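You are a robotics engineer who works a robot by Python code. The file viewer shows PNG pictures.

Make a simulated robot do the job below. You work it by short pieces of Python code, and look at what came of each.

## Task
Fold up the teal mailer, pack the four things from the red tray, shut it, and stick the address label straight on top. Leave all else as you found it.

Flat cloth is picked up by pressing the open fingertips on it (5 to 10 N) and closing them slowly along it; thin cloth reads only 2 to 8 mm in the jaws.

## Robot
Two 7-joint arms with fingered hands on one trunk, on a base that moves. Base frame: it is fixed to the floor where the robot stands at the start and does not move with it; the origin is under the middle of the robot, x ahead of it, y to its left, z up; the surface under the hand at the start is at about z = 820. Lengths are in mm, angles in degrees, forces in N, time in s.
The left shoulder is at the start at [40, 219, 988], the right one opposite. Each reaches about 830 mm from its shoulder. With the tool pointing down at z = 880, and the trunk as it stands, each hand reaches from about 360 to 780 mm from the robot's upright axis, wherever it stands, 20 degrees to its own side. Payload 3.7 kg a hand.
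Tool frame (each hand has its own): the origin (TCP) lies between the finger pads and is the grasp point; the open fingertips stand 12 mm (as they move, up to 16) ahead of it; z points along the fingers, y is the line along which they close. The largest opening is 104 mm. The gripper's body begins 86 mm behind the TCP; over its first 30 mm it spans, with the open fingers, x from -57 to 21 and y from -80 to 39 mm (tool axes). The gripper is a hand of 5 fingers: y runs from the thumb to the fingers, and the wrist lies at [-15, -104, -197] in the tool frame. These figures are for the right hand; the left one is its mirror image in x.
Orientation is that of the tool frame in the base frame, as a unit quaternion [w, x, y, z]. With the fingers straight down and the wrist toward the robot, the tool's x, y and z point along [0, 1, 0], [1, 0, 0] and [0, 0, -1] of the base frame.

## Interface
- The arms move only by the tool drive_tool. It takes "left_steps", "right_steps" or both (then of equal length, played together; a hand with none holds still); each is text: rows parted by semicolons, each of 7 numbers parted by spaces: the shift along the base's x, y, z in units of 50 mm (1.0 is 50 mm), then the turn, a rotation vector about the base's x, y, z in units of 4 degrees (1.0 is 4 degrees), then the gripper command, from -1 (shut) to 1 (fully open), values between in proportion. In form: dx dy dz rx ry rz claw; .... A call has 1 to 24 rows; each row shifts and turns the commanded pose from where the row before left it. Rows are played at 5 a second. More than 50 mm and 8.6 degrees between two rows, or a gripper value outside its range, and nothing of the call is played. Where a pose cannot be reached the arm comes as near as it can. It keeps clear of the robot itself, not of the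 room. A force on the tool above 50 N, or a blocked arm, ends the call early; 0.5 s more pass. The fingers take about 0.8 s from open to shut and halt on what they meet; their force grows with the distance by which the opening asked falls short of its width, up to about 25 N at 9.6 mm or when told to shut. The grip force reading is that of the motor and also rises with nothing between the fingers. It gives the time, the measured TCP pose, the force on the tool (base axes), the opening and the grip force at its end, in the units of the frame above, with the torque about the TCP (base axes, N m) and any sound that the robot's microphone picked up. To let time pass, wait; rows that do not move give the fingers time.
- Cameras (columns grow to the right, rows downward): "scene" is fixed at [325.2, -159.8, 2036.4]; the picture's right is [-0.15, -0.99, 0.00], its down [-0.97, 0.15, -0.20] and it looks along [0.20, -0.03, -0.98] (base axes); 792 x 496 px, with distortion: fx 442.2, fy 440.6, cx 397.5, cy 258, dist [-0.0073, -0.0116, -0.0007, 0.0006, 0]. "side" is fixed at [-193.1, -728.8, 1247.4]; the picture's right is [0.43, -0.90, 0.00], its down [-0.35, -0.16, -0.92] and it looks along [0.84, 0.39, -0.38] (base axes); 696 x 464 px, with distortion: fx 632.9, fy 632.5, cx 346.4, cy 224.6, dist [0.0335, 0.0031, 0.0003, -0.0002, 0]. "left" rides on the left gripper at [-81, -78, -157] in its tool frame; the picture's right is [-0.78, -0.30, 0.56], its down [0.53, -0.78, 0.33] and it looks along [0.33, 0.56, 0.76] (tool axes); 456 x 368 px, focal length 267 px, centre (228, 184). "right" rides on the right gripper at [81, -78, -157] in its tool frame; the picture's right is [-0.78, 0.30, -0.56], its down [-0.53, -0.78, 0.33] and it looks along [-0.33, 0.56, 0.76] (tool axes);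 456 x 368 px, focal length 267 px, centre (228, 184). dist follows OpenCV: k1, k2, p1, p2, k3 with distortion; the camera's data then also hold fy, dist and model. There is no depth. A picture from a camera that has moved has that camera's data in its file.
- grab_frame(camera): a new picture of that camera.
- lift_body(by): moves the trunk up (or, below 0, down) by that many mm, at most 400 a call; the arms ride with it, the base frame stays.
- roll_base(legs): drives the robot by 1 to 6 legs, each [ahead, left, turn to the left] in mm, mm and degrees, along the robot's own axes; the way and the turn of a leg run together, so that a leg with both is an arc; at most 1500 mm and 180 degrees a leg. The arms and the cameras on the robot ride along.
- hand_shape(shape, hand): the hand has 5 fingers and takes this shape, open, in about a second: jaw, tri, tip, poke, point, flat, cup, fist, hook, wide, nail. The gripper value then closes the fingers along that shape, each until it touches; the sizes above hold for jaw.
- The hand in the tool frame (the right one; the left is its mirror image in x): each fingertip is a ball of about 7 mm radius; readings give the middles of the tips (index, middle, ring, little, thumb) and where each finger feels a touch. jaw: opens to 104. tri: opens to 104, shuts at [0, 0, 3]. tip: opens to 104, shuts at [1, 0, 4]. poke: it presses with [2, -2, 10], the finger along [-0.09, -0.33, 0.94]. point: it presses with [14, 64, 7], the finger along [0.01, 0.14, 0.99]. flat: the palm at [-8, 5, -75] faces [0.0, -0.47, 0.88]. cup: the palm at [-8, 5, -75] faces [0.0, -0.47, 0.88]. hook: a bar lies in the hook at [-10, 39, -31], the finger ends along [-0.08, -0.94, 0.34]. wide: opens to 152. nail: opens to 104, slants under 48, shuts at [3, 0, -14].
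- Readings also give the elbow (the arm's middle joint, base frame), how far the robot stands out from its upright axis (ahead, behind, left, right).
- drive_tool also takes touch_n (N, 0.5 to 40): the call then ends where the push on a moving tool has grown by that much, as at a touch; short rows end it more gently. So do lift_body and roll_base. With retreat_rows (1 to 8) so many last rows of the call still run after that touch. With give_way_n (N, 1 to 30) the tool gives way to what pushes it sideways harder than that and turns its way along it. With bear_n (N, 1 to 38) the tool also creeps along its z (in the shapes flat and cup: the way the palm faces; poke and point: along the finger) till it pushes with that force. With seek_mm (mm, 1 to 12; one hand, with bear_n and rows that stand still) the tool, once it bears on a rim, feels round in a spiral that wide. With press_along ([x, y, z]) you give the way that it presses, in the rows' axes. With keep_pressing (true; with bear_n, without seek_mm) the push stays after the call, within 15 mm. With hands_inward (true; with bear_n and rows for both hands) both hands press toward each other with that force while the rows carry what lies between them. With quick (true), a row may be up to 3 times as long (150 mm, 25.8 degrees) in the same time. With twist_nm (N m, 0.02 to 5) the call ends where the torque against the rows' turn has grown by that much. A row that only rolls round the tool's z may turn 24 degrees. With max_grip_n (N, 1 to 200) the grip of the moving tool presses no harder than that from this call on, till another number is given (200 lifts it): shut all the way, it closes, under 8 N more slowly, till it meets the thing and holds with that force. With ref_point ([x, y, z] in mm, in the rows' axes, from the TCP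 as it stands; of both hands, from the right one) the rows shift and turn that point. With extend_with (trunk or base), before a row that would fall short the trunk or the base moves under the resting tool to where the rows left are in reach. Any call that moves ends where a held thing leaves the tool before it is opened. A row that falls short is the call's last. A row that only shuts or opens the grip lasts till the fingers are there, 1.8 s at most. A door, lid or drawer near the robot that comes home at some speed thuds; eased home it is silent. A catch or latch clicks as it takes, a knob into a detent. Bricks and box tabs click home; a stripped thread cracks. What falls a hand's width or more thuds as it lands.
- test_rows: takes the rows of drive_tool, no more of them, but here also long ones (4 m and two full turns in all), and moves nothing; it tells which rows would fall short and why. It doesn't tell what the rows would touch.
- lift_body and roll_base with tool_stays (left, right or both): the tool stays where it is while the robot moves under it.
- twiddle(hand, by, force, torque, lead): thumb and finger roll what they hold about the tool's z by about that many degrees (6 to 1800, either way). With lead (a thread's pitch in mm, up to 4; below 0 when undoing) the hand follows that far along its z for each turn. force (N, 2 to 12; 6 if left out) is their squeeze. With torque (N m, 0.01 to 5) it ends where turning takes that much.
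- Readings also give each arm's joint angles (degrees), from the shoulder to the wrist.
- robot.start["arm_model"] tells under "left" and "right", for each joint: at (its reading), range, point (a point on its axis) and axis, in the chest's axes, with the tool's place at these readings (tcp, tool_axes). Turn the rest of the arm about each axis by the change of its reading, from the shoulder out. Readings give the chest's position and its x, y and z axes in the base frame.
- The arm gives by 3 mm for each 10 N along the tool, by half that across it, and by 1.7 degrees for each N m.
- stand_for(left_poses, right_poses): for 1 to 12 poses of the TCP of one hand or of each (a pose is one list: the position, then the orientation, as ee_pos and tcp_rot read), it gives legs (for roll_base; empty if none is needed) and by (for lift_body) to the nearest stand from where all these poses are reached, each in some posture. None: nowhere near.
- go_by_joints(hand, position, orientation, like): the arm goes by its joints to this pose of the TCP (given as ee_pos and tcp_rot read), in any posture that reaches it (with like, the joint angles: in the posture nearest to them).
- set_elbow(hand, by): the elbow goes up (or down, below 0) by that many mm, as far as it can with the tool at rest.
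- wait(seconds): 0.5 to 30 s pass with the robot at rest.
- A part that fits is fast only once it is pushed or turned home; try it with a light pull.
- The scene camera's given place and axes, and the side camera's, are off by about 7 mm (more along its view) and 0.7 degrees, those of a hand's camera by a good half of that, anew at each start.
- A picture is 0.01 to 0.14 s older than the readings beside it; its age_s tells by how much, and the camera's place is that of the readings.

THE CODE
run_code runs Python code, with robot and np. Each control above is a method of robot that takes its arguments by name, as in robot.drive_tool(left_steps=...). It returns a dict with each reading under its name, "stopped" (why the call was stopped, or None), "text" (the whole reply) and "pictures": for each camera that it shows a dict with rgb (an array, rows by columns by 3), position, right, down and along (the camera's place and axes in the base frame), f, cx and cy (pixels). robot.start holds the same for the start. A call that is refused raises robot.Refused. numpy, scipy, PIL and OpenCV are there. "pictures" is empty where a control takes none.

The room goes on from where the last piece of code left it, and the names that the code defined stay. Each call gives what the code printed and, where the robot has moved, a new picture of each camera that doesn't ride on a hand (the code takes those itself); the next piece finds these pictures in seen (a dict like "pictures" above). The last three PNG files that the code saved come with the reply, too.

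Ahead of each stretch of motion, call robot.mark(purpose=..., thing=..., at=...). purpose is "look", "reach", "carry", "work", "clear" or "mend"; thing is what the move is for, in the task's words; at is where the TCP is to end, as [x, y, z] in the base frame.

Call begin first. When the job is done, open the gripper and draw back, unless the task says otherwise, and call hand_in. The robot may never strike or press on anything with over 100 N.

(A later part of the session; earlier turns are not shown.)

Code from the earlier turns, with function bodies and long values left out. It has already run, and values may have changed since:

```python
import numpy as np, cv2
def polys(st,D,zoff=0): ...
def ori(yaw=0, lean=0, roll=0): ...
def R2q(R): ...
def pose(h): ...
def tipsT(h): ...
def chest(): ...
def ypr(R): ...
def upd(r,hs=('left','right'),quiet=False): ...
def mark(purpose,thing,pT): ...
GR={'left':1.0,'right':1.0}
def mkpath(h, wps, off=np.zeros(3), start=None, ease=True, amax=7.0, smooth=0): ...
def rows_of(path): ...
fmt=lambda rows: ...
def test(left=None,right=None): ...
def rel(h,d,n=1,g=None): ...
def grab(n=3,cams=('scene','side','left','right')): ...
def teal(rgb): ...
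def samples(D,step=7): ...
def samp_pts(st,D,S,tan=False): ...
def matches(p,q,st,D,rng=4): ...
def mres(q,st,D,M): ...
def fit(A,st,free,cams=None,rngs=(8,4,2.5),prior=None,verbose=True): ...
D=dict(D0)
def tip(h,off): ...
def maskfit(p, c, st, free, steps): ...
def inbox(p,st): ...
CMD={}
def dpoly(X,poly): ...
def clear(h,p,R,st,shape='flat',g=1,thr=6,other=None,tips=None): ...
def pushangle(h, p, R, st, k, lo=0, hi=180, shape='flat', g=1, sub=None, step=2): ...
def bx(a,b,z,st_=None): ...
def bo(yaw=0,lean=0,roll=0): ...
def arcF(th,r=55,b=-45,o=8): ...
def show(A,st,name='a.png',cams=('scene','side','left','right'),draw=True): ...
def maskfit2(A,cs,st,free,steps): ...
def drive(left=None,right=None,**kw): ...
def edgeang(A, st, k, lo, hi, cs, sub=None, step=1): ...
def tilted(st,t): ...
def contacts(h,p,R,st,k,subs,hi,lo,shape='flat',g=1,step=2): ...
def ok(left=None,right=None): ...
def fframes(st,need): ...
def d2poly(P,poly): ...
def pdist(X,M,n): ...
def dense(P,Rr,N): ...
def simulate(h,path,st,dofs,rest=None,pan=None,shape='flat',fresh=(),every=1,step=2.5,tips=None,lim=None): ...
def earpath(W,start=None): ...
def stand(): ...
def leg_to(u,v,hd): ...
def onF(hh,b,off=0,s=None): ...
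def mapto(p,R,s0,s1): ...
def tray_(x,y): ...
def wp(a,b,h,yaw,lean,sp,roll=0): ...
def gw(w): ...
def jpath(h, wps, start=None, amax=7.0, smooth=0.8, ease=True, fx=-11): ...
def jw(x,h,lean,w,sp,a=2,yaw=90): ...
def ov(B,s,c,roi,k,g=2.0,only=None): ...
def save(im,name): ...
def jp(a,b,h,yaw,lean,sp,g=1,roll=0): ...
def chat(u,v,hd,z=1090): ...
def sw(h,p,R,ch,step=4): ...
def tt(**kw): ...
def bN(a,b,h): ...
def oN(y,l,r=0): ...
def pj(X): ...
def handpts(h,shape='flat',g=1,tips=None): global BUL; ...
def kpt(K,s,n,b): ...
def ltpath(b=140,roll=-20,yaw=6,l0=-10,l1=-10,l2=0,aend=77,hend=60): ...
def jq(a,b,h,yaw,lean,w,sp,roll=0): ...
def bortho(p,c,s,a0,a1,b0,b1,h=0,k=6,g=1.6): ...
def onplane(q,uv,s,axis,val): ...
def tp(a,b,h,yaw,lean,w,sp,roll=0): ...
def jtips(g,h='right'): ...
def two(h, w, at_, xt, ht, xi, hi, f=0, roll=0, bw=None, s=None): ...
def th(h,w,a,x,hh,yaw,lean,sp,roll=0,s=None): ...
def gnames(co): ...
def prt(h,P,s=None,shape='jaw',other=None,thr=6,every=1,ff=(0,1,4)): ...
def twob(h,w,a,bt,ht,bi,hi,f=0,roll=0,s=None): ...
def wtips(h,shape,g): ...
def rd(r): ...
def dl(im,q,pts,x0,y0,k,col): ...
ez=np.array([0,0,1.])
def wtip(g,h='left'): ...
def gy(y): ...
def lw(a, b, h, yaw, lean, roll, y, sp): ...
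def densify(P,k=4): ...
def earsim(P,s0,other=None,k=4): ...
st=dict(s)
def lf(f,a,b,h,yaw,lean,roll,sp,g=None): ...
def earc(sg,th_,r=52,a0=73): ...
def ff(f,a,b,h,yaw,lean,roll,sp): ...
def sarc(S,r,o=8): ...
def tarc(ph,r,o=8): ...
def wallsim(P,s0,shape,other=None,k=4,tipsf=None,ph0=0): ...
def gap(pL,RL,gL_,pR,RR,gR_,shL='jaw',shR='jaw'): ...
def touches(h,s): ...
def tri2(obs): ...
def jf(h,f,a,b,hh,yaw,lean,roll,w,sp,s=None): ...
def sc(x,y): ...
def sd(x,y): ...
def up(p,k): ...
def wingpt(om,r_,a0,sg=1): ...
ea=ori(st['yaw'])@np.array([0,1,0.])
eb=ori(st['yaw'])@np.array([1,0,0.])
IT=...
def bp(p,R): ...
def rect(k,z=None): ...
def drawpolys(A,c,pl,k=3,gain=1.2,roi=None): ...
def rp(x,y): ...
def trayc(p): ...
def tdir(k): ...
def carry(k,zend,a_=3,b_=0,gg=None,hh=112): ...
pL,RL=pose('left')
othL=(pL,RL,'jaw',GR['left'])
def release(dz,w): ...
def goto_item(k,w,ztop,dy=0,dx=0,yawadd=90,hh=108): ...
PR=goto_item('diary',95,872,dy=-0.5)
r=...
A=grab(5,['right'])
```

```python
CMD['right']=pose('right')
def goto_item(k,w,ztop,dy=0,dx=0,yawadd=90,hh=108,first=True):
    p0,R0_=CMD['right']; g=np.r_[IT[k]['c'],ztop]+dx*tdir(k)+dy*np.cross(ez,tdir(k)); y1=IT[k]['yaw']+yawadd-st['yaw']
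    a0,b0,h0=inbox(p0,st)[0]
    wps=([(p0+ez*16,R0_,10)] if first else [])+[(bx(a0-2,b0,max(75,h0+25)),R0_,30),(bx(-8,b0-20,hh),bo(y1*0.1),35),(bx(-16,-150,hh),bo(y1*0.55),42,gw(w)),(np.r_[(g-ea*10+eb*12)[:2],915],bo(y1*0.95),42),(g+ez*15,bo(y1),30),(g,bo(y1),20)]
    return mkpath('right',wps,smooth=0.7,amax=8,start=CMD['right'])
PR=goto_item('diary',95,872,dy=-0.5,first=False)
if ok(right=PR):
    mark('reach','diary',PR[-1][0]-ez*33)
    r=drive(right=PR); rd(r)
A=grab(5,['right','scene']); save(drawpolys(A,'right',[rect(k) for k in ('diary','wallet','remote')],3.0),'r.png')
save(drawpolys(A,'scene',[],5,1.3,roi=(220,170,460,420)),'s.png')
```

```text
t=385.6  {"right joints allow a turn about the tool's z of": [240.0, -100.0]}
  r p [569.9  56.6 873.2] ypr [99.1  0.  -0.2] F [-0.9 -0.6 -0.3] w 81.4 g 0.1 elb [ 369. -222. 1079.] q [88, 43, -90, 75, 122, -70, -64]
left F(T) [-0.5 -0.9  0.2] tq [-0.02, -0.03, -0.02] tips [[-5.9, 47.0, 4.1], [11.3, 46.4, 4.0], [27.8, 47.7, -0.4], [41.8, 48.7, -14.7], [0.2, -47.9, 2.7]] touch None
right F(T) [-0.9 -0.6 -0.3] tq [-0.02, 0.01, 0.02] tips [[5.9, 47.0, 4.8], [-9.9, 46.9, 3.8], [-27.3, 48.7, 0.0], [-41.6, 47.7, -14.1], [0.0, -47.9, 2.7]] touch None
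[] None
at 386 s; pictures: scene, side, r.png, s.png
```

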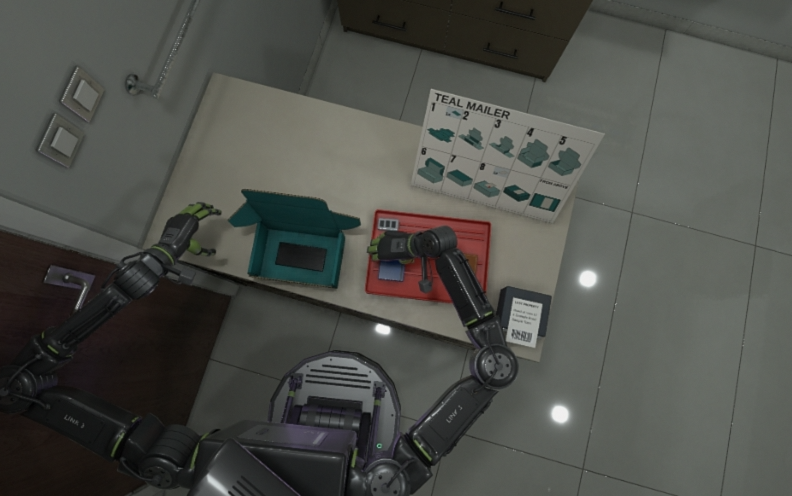

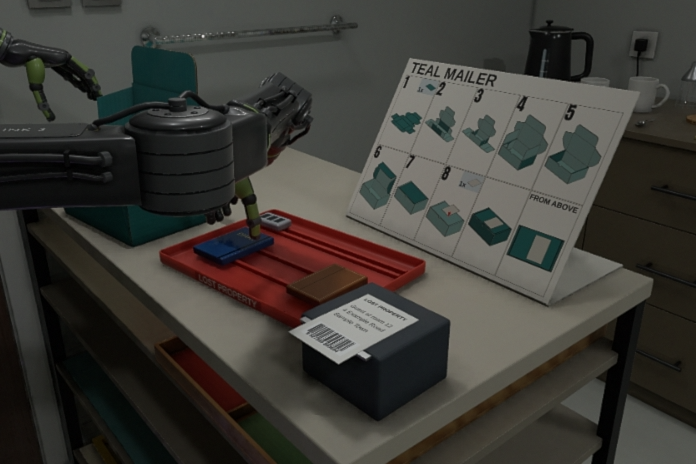

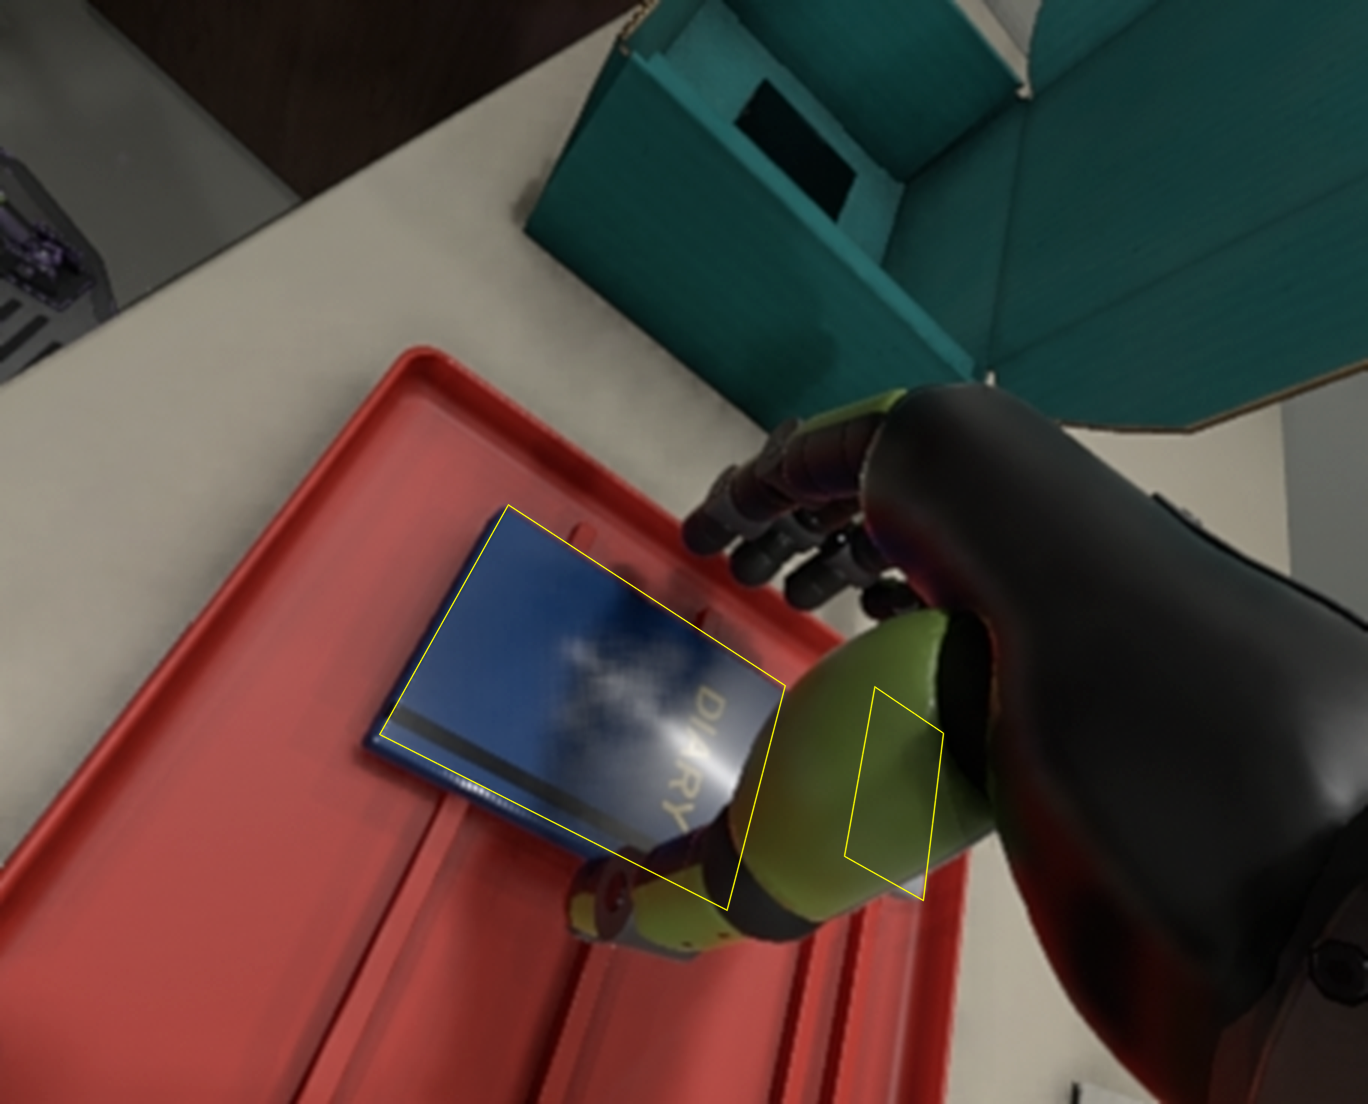

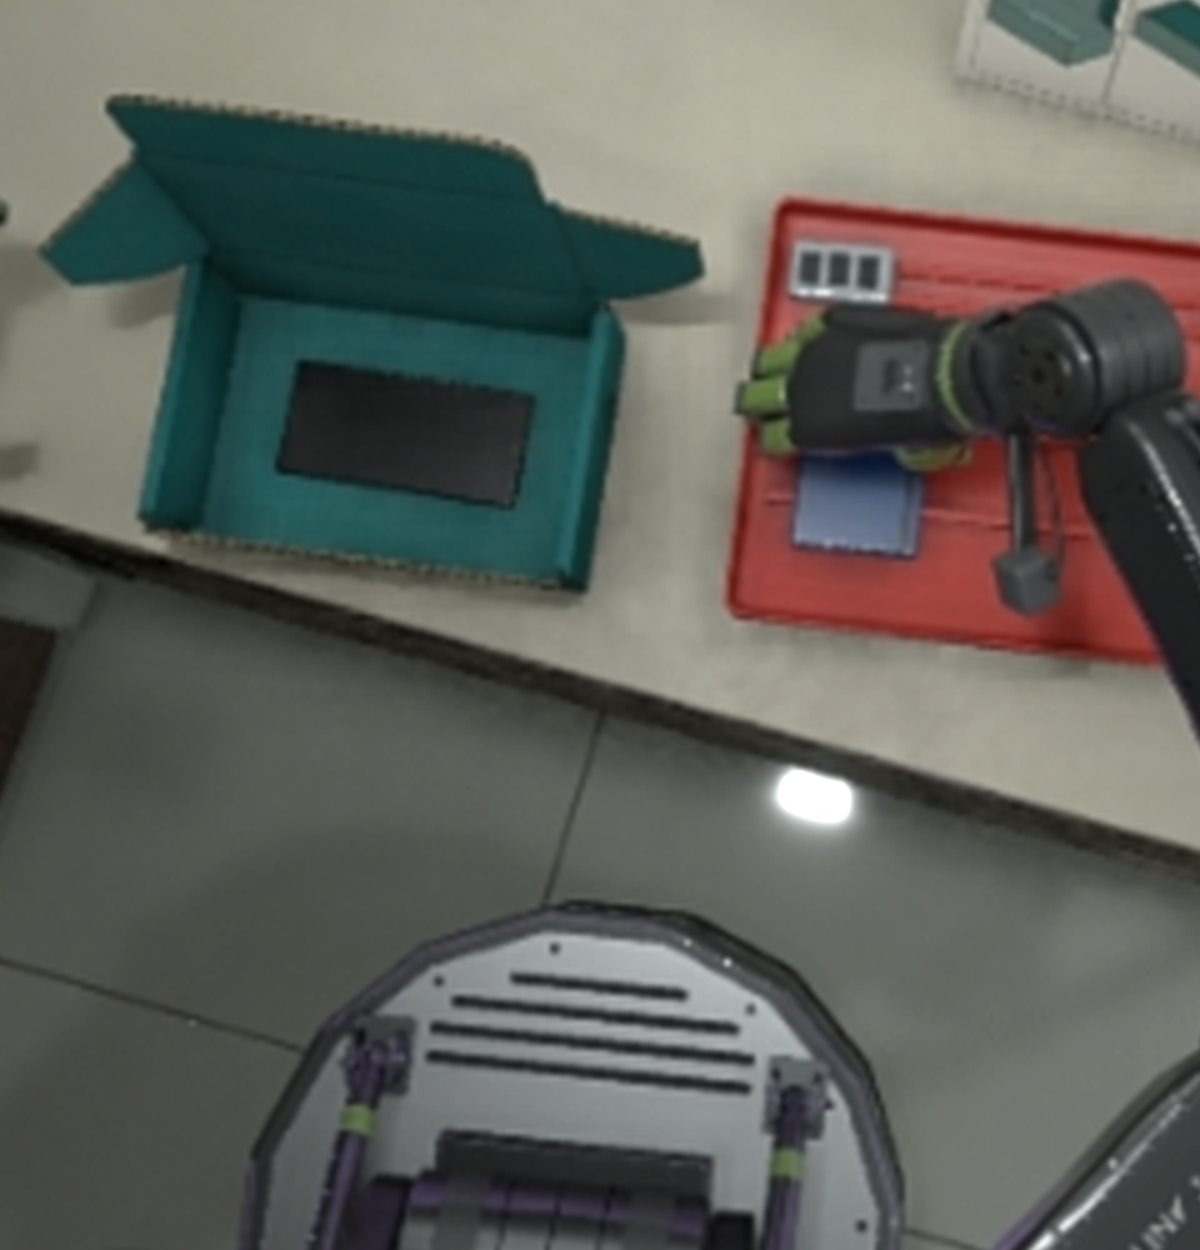

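```python
def pick(k,z,wsh,dy=0,dx=0,gn=12):
    g=np.r_[IT[k]['c'],z]+dx*tdir(k)+dy*np.cross(ez,tdir(k)); R_=CMD['right'][1]
    P_=mkpath('right',[(g+ez*12,R_,16),(g,R_,7)],start=CMD['right'])
    mark('reach',k,g); r=drive(right=P_); rd(r)
    if r['stopped'] or abs(r['right_contact_force'][2])>2.5: return r,False
    g1=(GR['right']+gw(wsh))/2
    r=robot.drive_tool(right_steps='0 0 0 0 0 0 %.3f;0 0 0 0 0 0 %.3f'%(g1,gw(wsh)),max_grip_n=gn); GR['right']=gw(wsh); upd(r,hs=('right',)); rd(r)
    return r,(r['right_grasp_force']>gn*0.6)
r,okk=pick('diary',839.3,64,dy=-1.5,dx=-1)
print(okk,r['right_gripper_width'])
if okk and 62<r['right_gripper_width']<72:
    PR=carry('diary',843,a_=1)
    mark('carry','diary',PR[-1][0])
    if ok(right=PR):
        r=drive(right=PR); rd(r)
A=grab(3,['right']); save(up(A['right'],2.2),'r.png')
```

```text
t=387.0  {"right joints allow a turn about the tool's z of": [220.0, -110.0]}
  r p [569.8  55.1 839.7] ypr [99.1  0.  -0.1] F [-0.7  0.6  0.8] w 81.4 g 0.1 elb [ 366. -224. 1066.] q [85, 43, -91, 74, 121, -67, -67]
left F(T) [ 0.6  0.4 -0.7] tq [-0.02, -0.03, -0.03] tips [[-5.9, 47.0, 4.1], [11.3, 46.4, 4.0], [27.8, 47.7, -0.4], [41.8, 48.7, -14.7], [0.2, -47.9, 2.7]] touch None
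right F(T) [-0.7  0.6  0.8] tq [0.02, 0.0, 0.01] tips [[5.9, 47.0, 4.8], [-9.9, 46.9, 3.8], [-27.3, 48.7, 0.0], [-41.6, 47.7, -14.1], [0.0, -47.9, 2.7]] touch None
[] None
t=388.4  {'left_mean force': [-0.13, -0.06, -0.02], 'right_mean force': [-0.08, 0.01, 0.07], 'right_touch': [[5.7, 35.0, 4.3], [-10.9, 33.8, 3.5], [-26.4, 34.3, 0.0], None, [0.1, -35.1, 2.8]], "right joints allow a turn about the tool's z of": [220.0, -110.0]}
  r p [569.8  55.1 839.9] ypr [99.1 -0.1 -0.2] F [-0.5 -0.1 -0.5] w 66.6 g 12.1 elb [ 366. -224. 1066.] q [85, 43, -91, 74, 121, -67, -67]
left F(T) [0.3 0.3 0.6] tq [0.03, 0.01, -0.02] tips [[-5.9, 47.0, 4.1], [11.3, 46.4, 4.0], [27.8, 47.7, -0.4], [41.8, 48.7, -14.7], [0.2, -47.9, 2.7]] touch None
right F(T) [-0.5 -0.1 -0.5] tq [-0.06, 0.03, 0.0] tips [[5.8, 40.0, 3.8], [-11.1, 39.7, 3.7], [-27.7, 39.0, 0.2], [-42.2, 38.6, -12.2], [0.4, -41.3, 3.3]] touch [[5.7, 35.0, 4.3], [-10.9, 33.8, 3.5], [-26.4, 34.3, 0.0], None, [0.1, -35.1, 2.8]]
[] None
True 66.6
t=393.8  {'right_touch': [[6.4, 34.7, 3.7], [-11.3, 34.2, 4.5], [-27.0, 33.4, 0.4], None, [0.4, -36.3, 2.7]], "right joints allow a turn about the tool's z of": [70.0, -130.0]}
  r p [517.1 309.5 842.8] ypr [7.7 0.1 0.5] F [ 0.5 -0.4 -0.9] w 65.9 g 11.8 elb [ 399.   -1. 1131.] q [99, 2, -110, 86, 62, -71, 97]
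left F(T) [-0.5  0.4  0.2] tq [0.01, 0.0, -0.01] tips [[-5.9, 47.0, 4.1], [11.3, 46.4, 4.0], [27.8, 47.7, -0.4], [41.8, 48.7, -14.7], [0.2, -47.9, 2.7]] touch None
right F(T) [ 0.5 -0.4 -0.9] tq [-0.02, -0.01, -0.01] tips [[6.6, 39.3, 4.6], [-11.2, 39.4, 4.1], [-26.7, 38.8, -0.2], [-41.8, 36.2, -12.1], [0.4, -41.3, 3.3]] touch [[6.4, 34.7, 3.7], [-11.3, 34.2, 4.5], [-27.0, 33.4, 0.4], None, [0.4, -36.3, 2.7]]
[] None
at 394 s; pictures: scene, side, r.png
```

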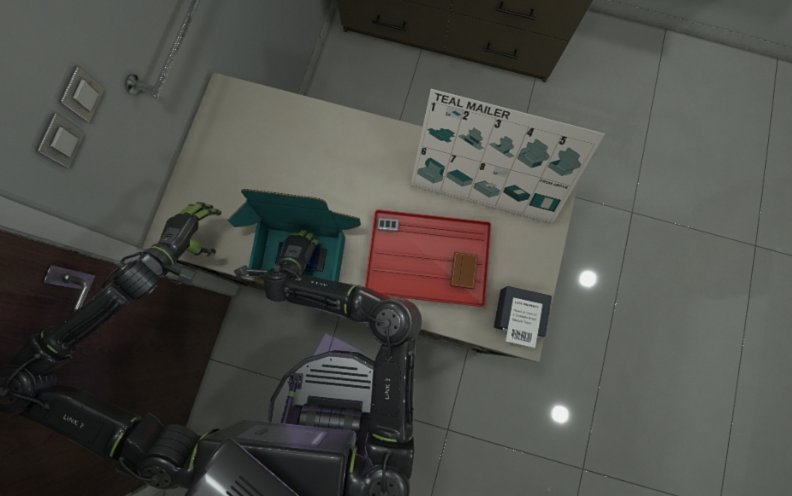

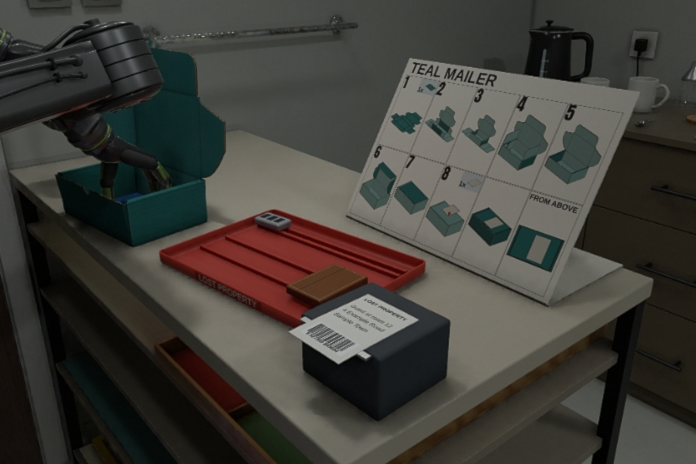

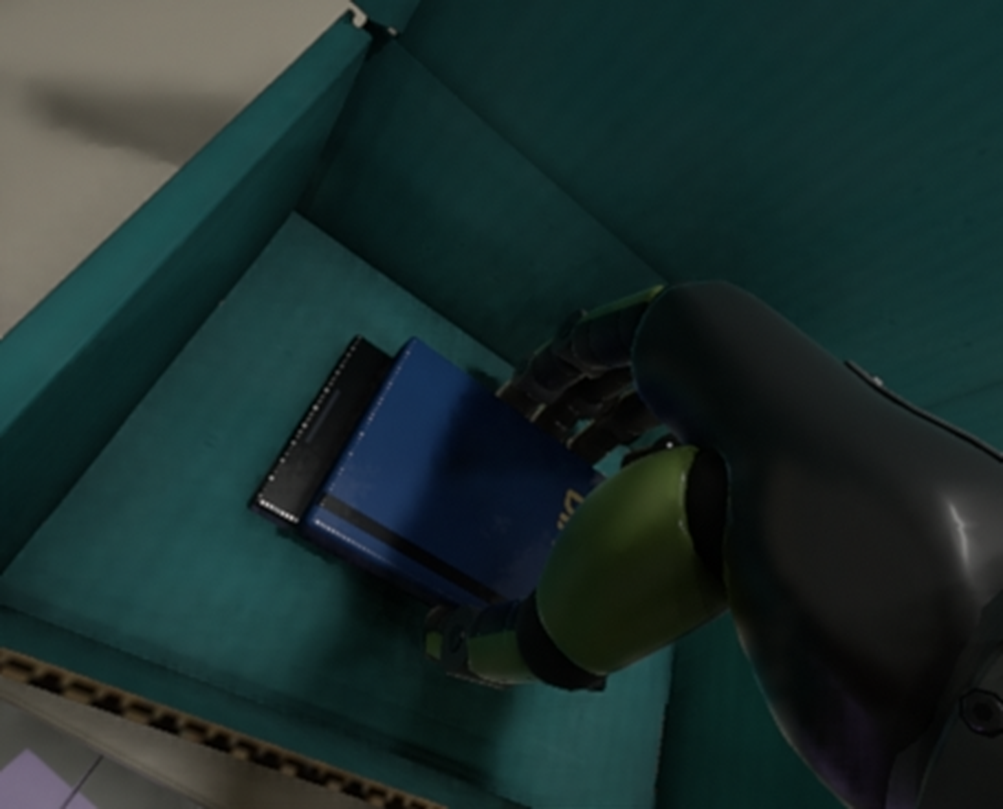

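```python
r=release(1.2,93); rd(r)
PR=goto_item('wallet',88,875,dy=2)
if ok(right=PR):
    mark('reach','wallet',PR[-1][0]-ez*35)
    r=drive(right=PR); rd(r)
A=grab(5,['right']); save(drawpolys(A,'right',[rect(k) for k in ('wallet','remote')],3.0),'r.png')
```

```text
left F(T) [ 0.7 -0.9 -0.6] tq [0.0, 0.01, 0.01] tips [[-5.9, 47.0, 4.1], [11.3, 46.4, 4.0], [27.8, 47.7, -0.4], [41.8, 48.7, -14.7], [0.2, -47.9, 2.7]] touch None
right F(T) [ 0.  -0.5 -1. ] tq [0.01, 0.02, -0.01] tips [[5.6, 46.8, 4.8], [-10.7, 45.8, 4.6], [-26.9, 46.3, 0.0], [-41.6, 47.7, -14.0], [-0.1, -46.4, 3.7]] touch None
[] None
t=399.9  {"right joints allow a turn about the tool's z of": [260.0, -30.0]}
  r p [ 599.8 -138.7  876.6] ypr [97.2  0.3  0.3] F [-0.  -0.2  0.2] w 75.0 g 0.0 elb [ 334. -270. 1083.] q [89, 53, -91, 52, 128, -88, -90]
left F(T) [0.7 0.3 0.1] tq [0.01, -0.03, -0.02] tips [[-5.9, 47.0, 4.1], [11.3, 46.4, 4.0], [27.8, 47.7, -0.4], [41.8, 48.7, -14.7], [0.2, -47.9, 2.7]] touch None
right F(T) [-0.  -0.2  0.2] tq [-0.01, 0.04, 0.02] tips [[6.2, 43.2, 4.2], [-10.9, 42.6, 3.2], [-26.4, 45.2, 0.2], [-41.7, 44.0, -13.6], [-0.3, -44.1, 2.8]] touch None
[] None
at 400 s; pictures: scene, side, r.png
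```

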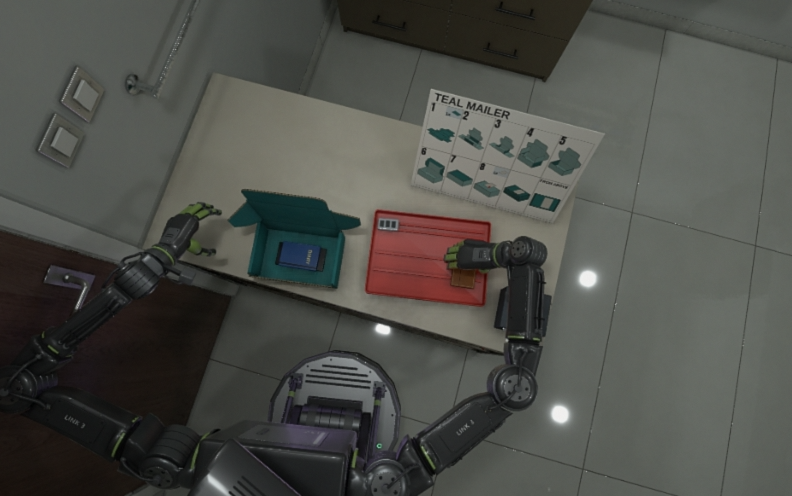

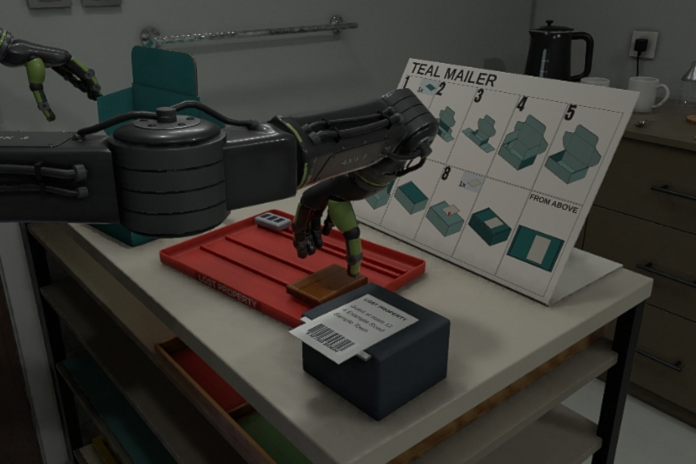

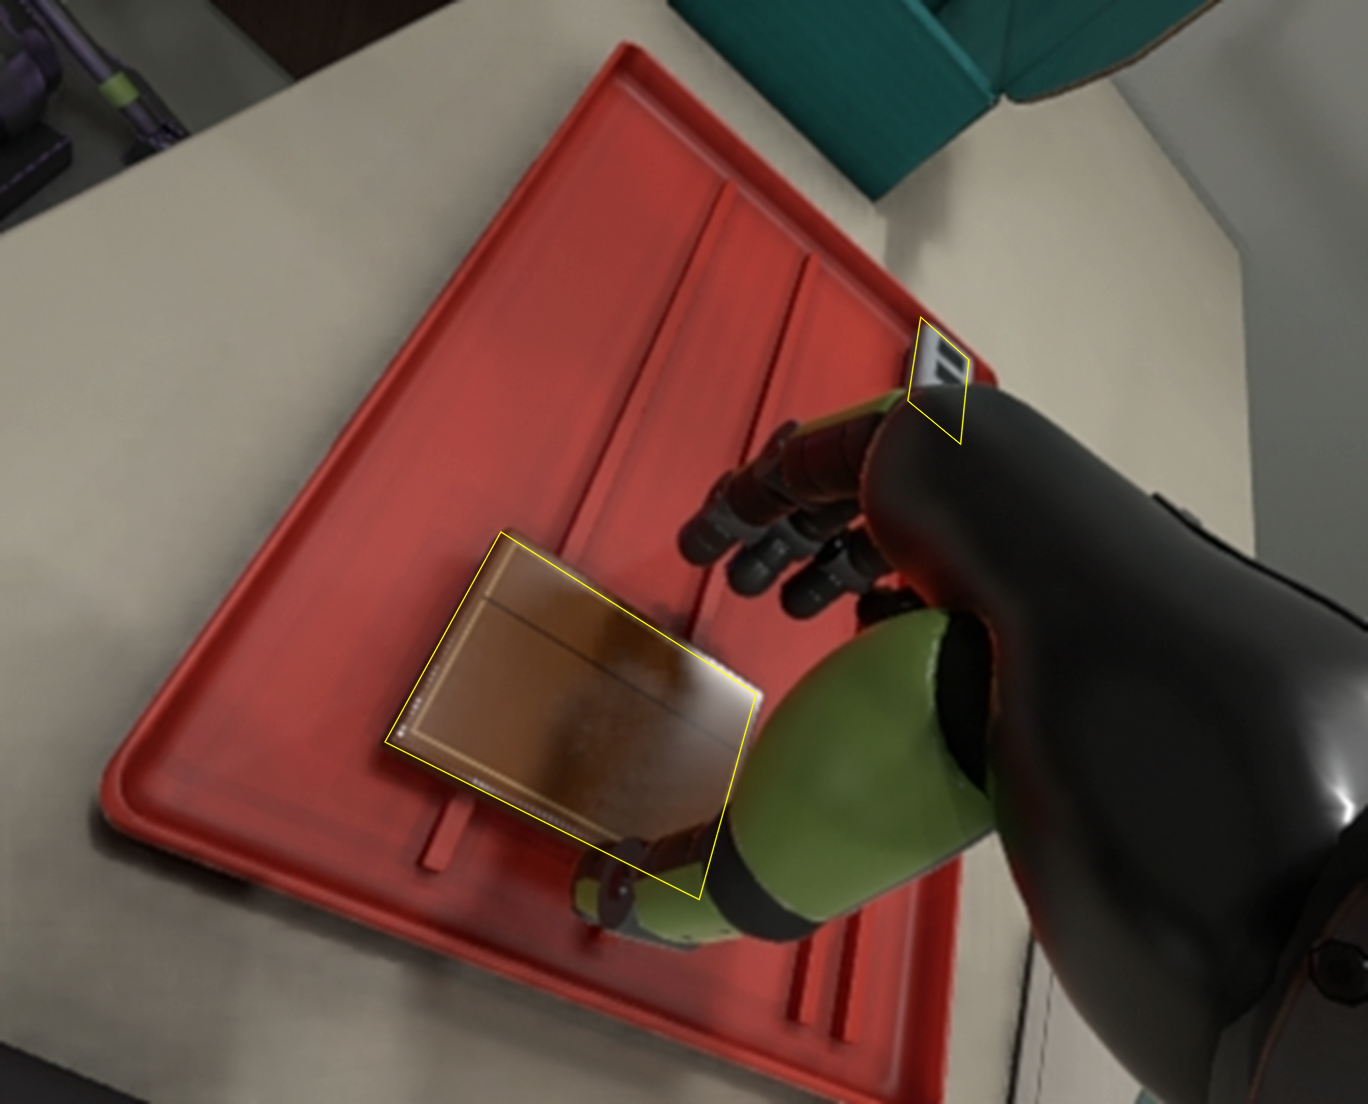

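```python
r,okk=pick('wallet',839.0,58,dy=1,dx=0)
print(okk,r['right_gripper_width'])
if okk and 55<r['right_gripper_width']<68:
    PR=carry('wallet',854,a_=1)
    mark('carry','wallet',PR[-1][0])
    if ok(right=PR):
        r=drive(right=PR); rd(r)
A=grab(3,['right']); save(up(A['right'],2.2),'r.png')
```

```text
t=401.4  {"right joints allow a turn about the tool's z of": [260.0, -30.0]}
  r p [ 600.9 -140.   837.5] ypr [97.2  0.3  0.3] F [-1.   1.4  0.5] w 75.0 g 0.0 elb [ 336. -265. 1064.] q [84, 53, -90, 51, 127, -85, -92]
left F(T) [0.7 0.6 0.4] tq [0.01, -0.02, -0.05] tips [[-5.9, 47.0, 4.1], [11.3, 46.4, 4.0], [27.8, 47.7, -0.4], [41.8, 48.7, -14.7], [0.2, -47.9, 2.7]] touch None
right F(T) [-1.   1.4  0.5] tq [0.02, -0.02, 0.05] tips [[6.2, 43.2, 4.2], [-10.9, 42.6, 3.2], [-26.4, 45.2, 0.2], [-41.7, 44.0, -13.6], [-0.3, -44.1, 2.8]] touch None
[] None
t=402.8  {'left_mean force': [-0.01, 0.04, -0.05], 'right_mean force': [0.0, 0.0, 0.04], 'right_touch': [[5.9, 31.5, 4.0], [-11.7, 31.6, 3.9], [-26.8, 30.9, 0.9], None, [0.5, -34.7, 2.6]], "right joints allow a turn about the tool's z of": [260.0, -30.0]}
  r p [ 601.1 -139.7  837.7] ypr [97.2  0.3  0.3] F [-0.3  0.3 -0.9] w 59.1 g 11.4 elb [ 336. -265. 1064.] q [84, 53, -90, 51, 127, -85, -92]
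left F(T) [-0.7  0.5  0.4] tq [0.0, -0.01, 0.02] tips [[-5.9, 47.0, 4.1], [11.3, 46.4, 4.0], [27.8, 47.7, -0.4], [41.8, 48.7, -14.7], [0.2, -47.9, 2.7]] touch None
right F(T) [-0.3  0.3 -0.9] tq [-0.02, 0.0, 0.01] tips [[6.2, 36.7, 3.8], [-10.7, 36.0, 4.1], [-27.3, 36.7, -0.5], [-42.3, 32.8, -12.2], [0.6, -38.8, 3.7]] touch [[5.9, 31.5, 4.0], [-11.7, 31.6, 3.9], [-26.8, 30.9, 0.9], None, [0.5, -34.7, 2.6]]
[] None
True 59.1
t=408.3  {'right_touch': [[5.5, 30.3, 3.3], [-10.8, 31.0, 3.9], [-26.5, 29.3, -0.3], None, [1.3, -33.2, 3.1]], "right joints allow a turn about the tool's z of": [70.0, -130.0]}
  r p [518.4 309.3 855.1] ypr [ 7.9 -0.4 -0.1] F [ 0.7 -0.6 -1.3] w 58.2 g 12.1 elb [ 399.   -2. 1143.] q [101, 1, -110, 86, 64, -71, 95]
left F(T) [-0.2  0.5 -0.4] tq [-0.02, 0.0, -0.01] tips [[-5.9, 47.0, 4.1], [11.3, 46.4, 4.0], [27.8, 47.7, -0.4], [41.8, 48.7, -14.7], [0.2, -47.9, 2.7]] touch None
right F(T) [ 0.7 -0.6 -1.3] tq [0.01, 0.04, -0.04] tips [[6.2, 36.7, 3.8], [-10.7, 36.0, 4.1], [-27.3, 36.7, -0.5], [-41.5, 31.8, -11.0], [0.2, -39.7, 3.0]] touch [[5.5, 30.3, 3.3], [-10.8, 31.0, 3.9], [-26.5, 29.3, -0.3], None, [1.3, -33.2, 3.1]]
[] None
at 408 s; pictures: scene, side, r.png
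```

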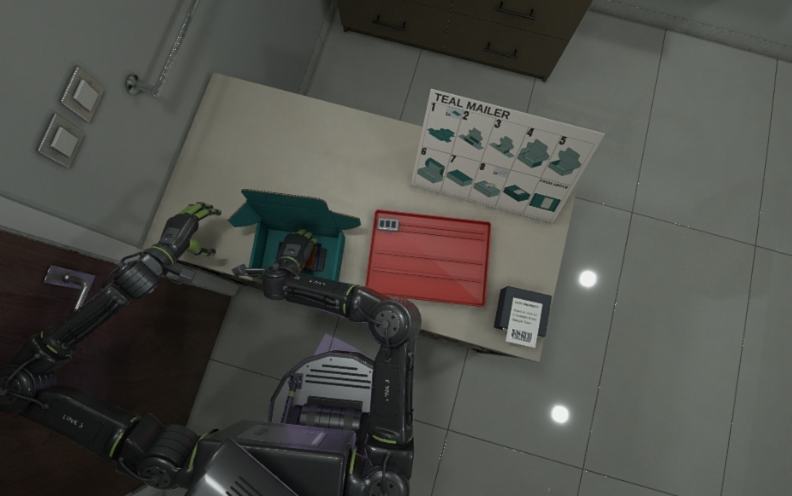

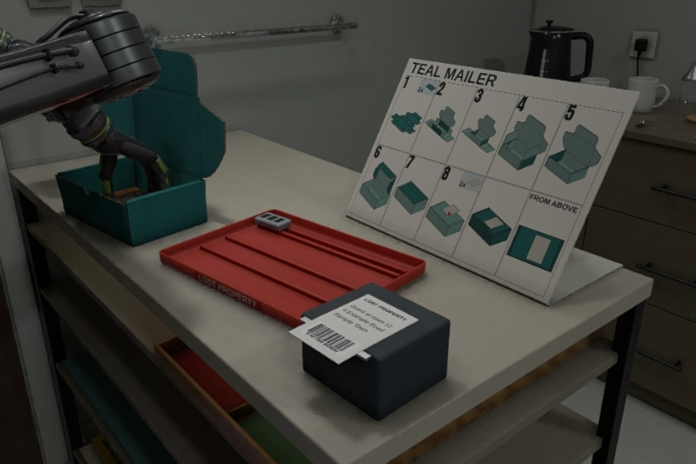

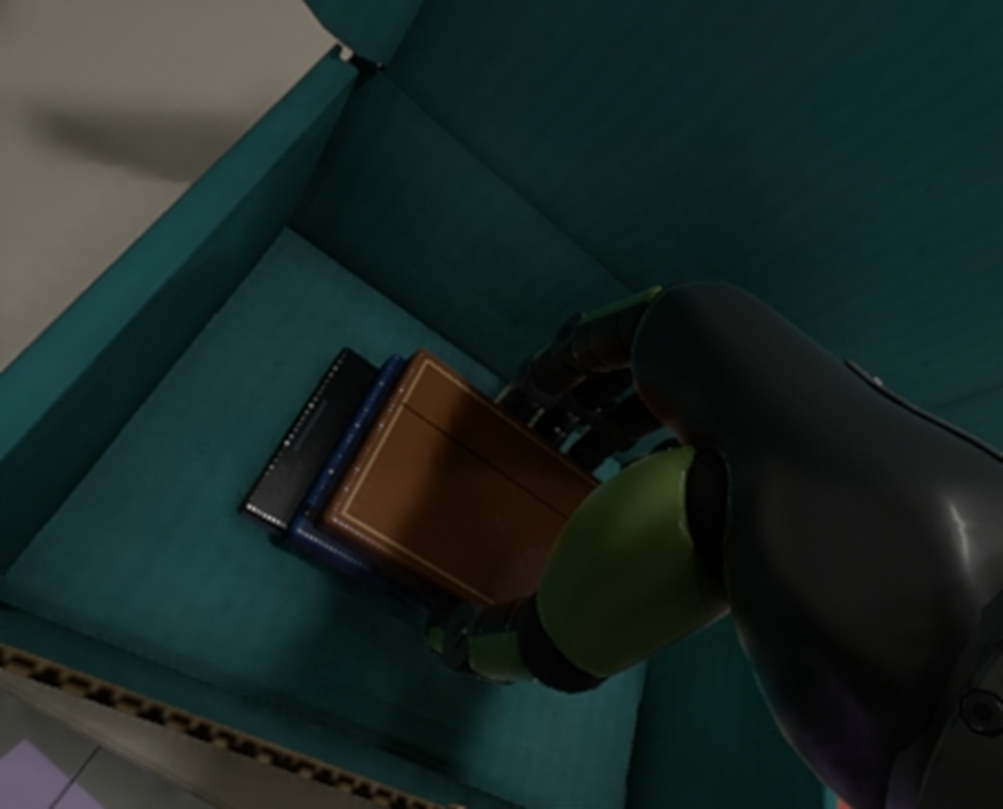

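```python
r=release(3.0,88); rd(r)
p0,R0_=CMD['right']; Rr_=ori(9.7,4,0); g=np.r_[IT['remote']['c'],872]-1.5*tdir('remote')
print(inbox(g,st))
wps=[(p0+ez*16,R0_,10),(bx(-1,0,80),R0_,30),(bx(-8,-20,108),R0_,35),(bx(-6,-150,108),bo(1,2),42,gw(70)),(bx(35,-225,100),Rr_,40,gw(58)),(np.r_[(g-ea*14)[:2],900],Rr_,36),(g,Rr_,20)]
PR=mkpath('right',wps,smooth=0.7,start=CMD['right'])
for p,R,g_ in PR+[(g-ez*15,Rr_,gw(58)),(g-ez*33,Rr_,gw(58))]: print(np.round(inbox(p,st)[0]),clear('right',p,R,st,'jaw',g_,30,othL))
print(tt(right=PR+[(g-ez*33,Rr_,gw(58))]))
```

```text
left F(T) [ 0.2 -0.5 -0.2] tq [0.02, 0.01, 0.04] tips [[-5.9, 47.0, 4.1], [11.3, 46.4, 4.0], [27.8, 47.7, -0.4], [41.8, 48.7, -14.7], [0.2, -47.9, 2.7]] touch None
right F(T) [ 0.1 -0.  -0.7] tq [-0.04, 0.01, -0.01] tips [[6.4, 43.1, 3.8], [-10.7, 43.9, 4.4], [-26.2, 43.3, 0.0], [-41.6, 43.8, -12.8], [-0.6, -44.8, 2.9]] touch None
[] None
[[ 122.6 -231.1   50. ]]
[ 1.  0. 29.] {'base': 'mid0:18', 'F': 'thumb0:23', 'K': 'mid3:11', 'L': 'mid4:12', 'table': 'mid0:20'}
[ 1.  0. 34.] {'base': 'mid0:23', 'F': 'thumb0:23', 'K': 'mid3:12', 'L': 'mid4:12', 'table': 'mid0:25'}
[ 1.  0. 47.] {'F': 'thumb0:24', 'K': 'mid2:13', 'L': 'mid3:13'}
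[-1. -2. 70.] {'F': 'thumb0:25', 'K': 'mid2:20', 'L': 'mid3:16'}
[ -5. -15.  96.] {'F': 'thumb0:27', 'L': 'mid3:21'}
[ -7. -47. 108.] {'L': 'mid3:25'}
[ -7. -88. 108.] {'L': 'mid3:27', 'EFr': 'thumb0:30', 'EKr': 'mid0:27', 'Wr': 'mid3:27', 'Sr': 'mid0:26', 'Ur': 'mid0:23', 'Ir': 'mid0:23'}
[  -6. -128.  108.] {'EFr': 'thumb0:27', 'EKr': 'idx0:28', 'Wr': 'mid3:28', 'Sr': 'idx0:24', 'Ur': 'idx0:24', 'Ir': 'idx0:27'}
[   4. -166.  106.] {'Wr': 'mid4:21'}
[  22. -201.  103.] {'Wr': 'idx3:28'}
[  46. -223.   96.] {}
[  78. -229.   87.] {}
[ 105. -231.   75.] {}
[ 118. -231.   59.] {}
[ 123. -231.   50.] {}
[ 123. -231.   35.] {'table': 'thumb0:26'}
[ 123. -231.   17.] {'table': 'thumb0:8'}
every row is in reach
at 410 s; pictures: scene, side
```

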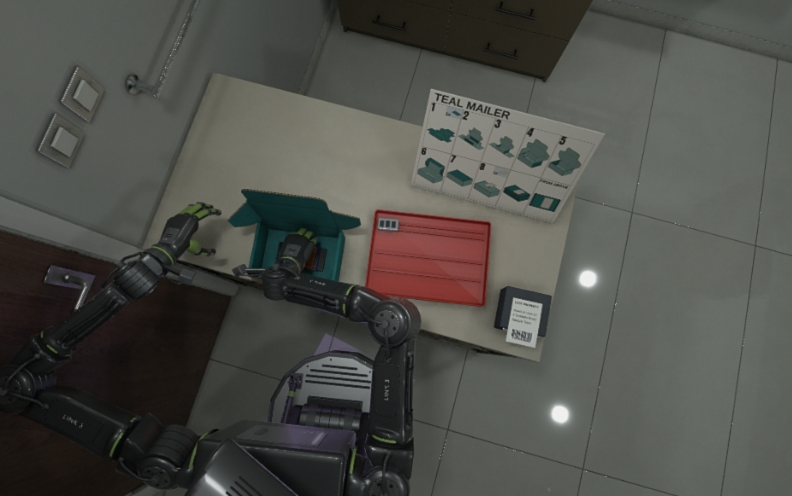

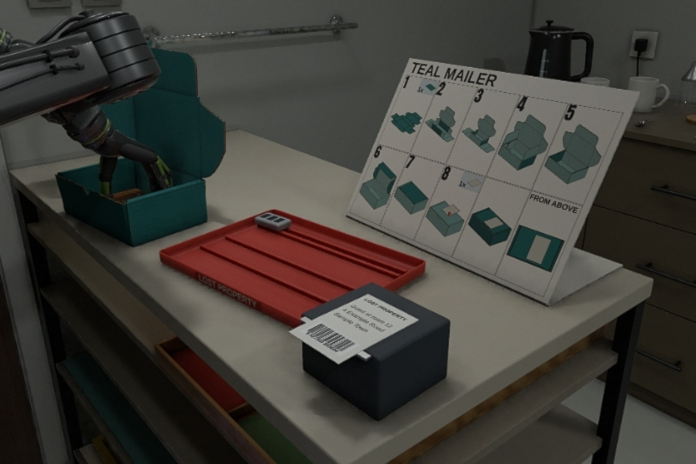

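```python
P_,Rr2,N_=handpts('right','jaw',0); print([(n,np.round(p),r_) for n,p,r_ in zip(N_,P_,Rr2) if 'cam' in n or 'wr' in n or 'fore' in n])
mark('reach','grey remote',g-ez*33)
r=drive(right=PR); rd(r)
A=grab(5,['right','scene']); save(drawpolys(A,'right',[rect(k) for k in ('remote',)],3.0),'r.png')
```

```text
[('wrist', array([ -15., -104., -197.]), np.float64(52.0)), ('wrist', array([ -15.,  -80., -175.]), np.float64(42.0)), ('cam', array([  84.,  -84., -166.]), np.float64(26.0))]
t=412.9  {"right joints allow a turn about the tool's z of": [100.0, -90.0]}
  r p [667.9  96.8 873.8] ypr [10.   3.7 -0.1] F [ 0.3 -0.2  1.1] w 42.9 g 0.0 elb [ 386. -170. 1138.] q [102, 32, -113, 84, 64, -52, 66]
left F(T) [ 0.7 -0.2 -0.7] tq [-0.01, 0.01, 0.03] tips [[-5.9, 47.0, 4.1], [11.3, 46.4, 4.0], [27.8, 47.7, -0.4], [41.8, 48.7, -14.7], [0.2, -47.9, 2.7]] touch None
right F(T) [ 0.3 -0.2  1.1] tq [0.0, 0.0, -0.03] tips [[6.4, 28.8, 3.8], [-10.9, 28.9, 4.5], [-26.9, 28.2, -0.3], [-42.9, 32.2, -11.9], [-0.2, -29.4, 2.8]] touch None
[] None
at 413 s; pictures: scene, side, r.png
```

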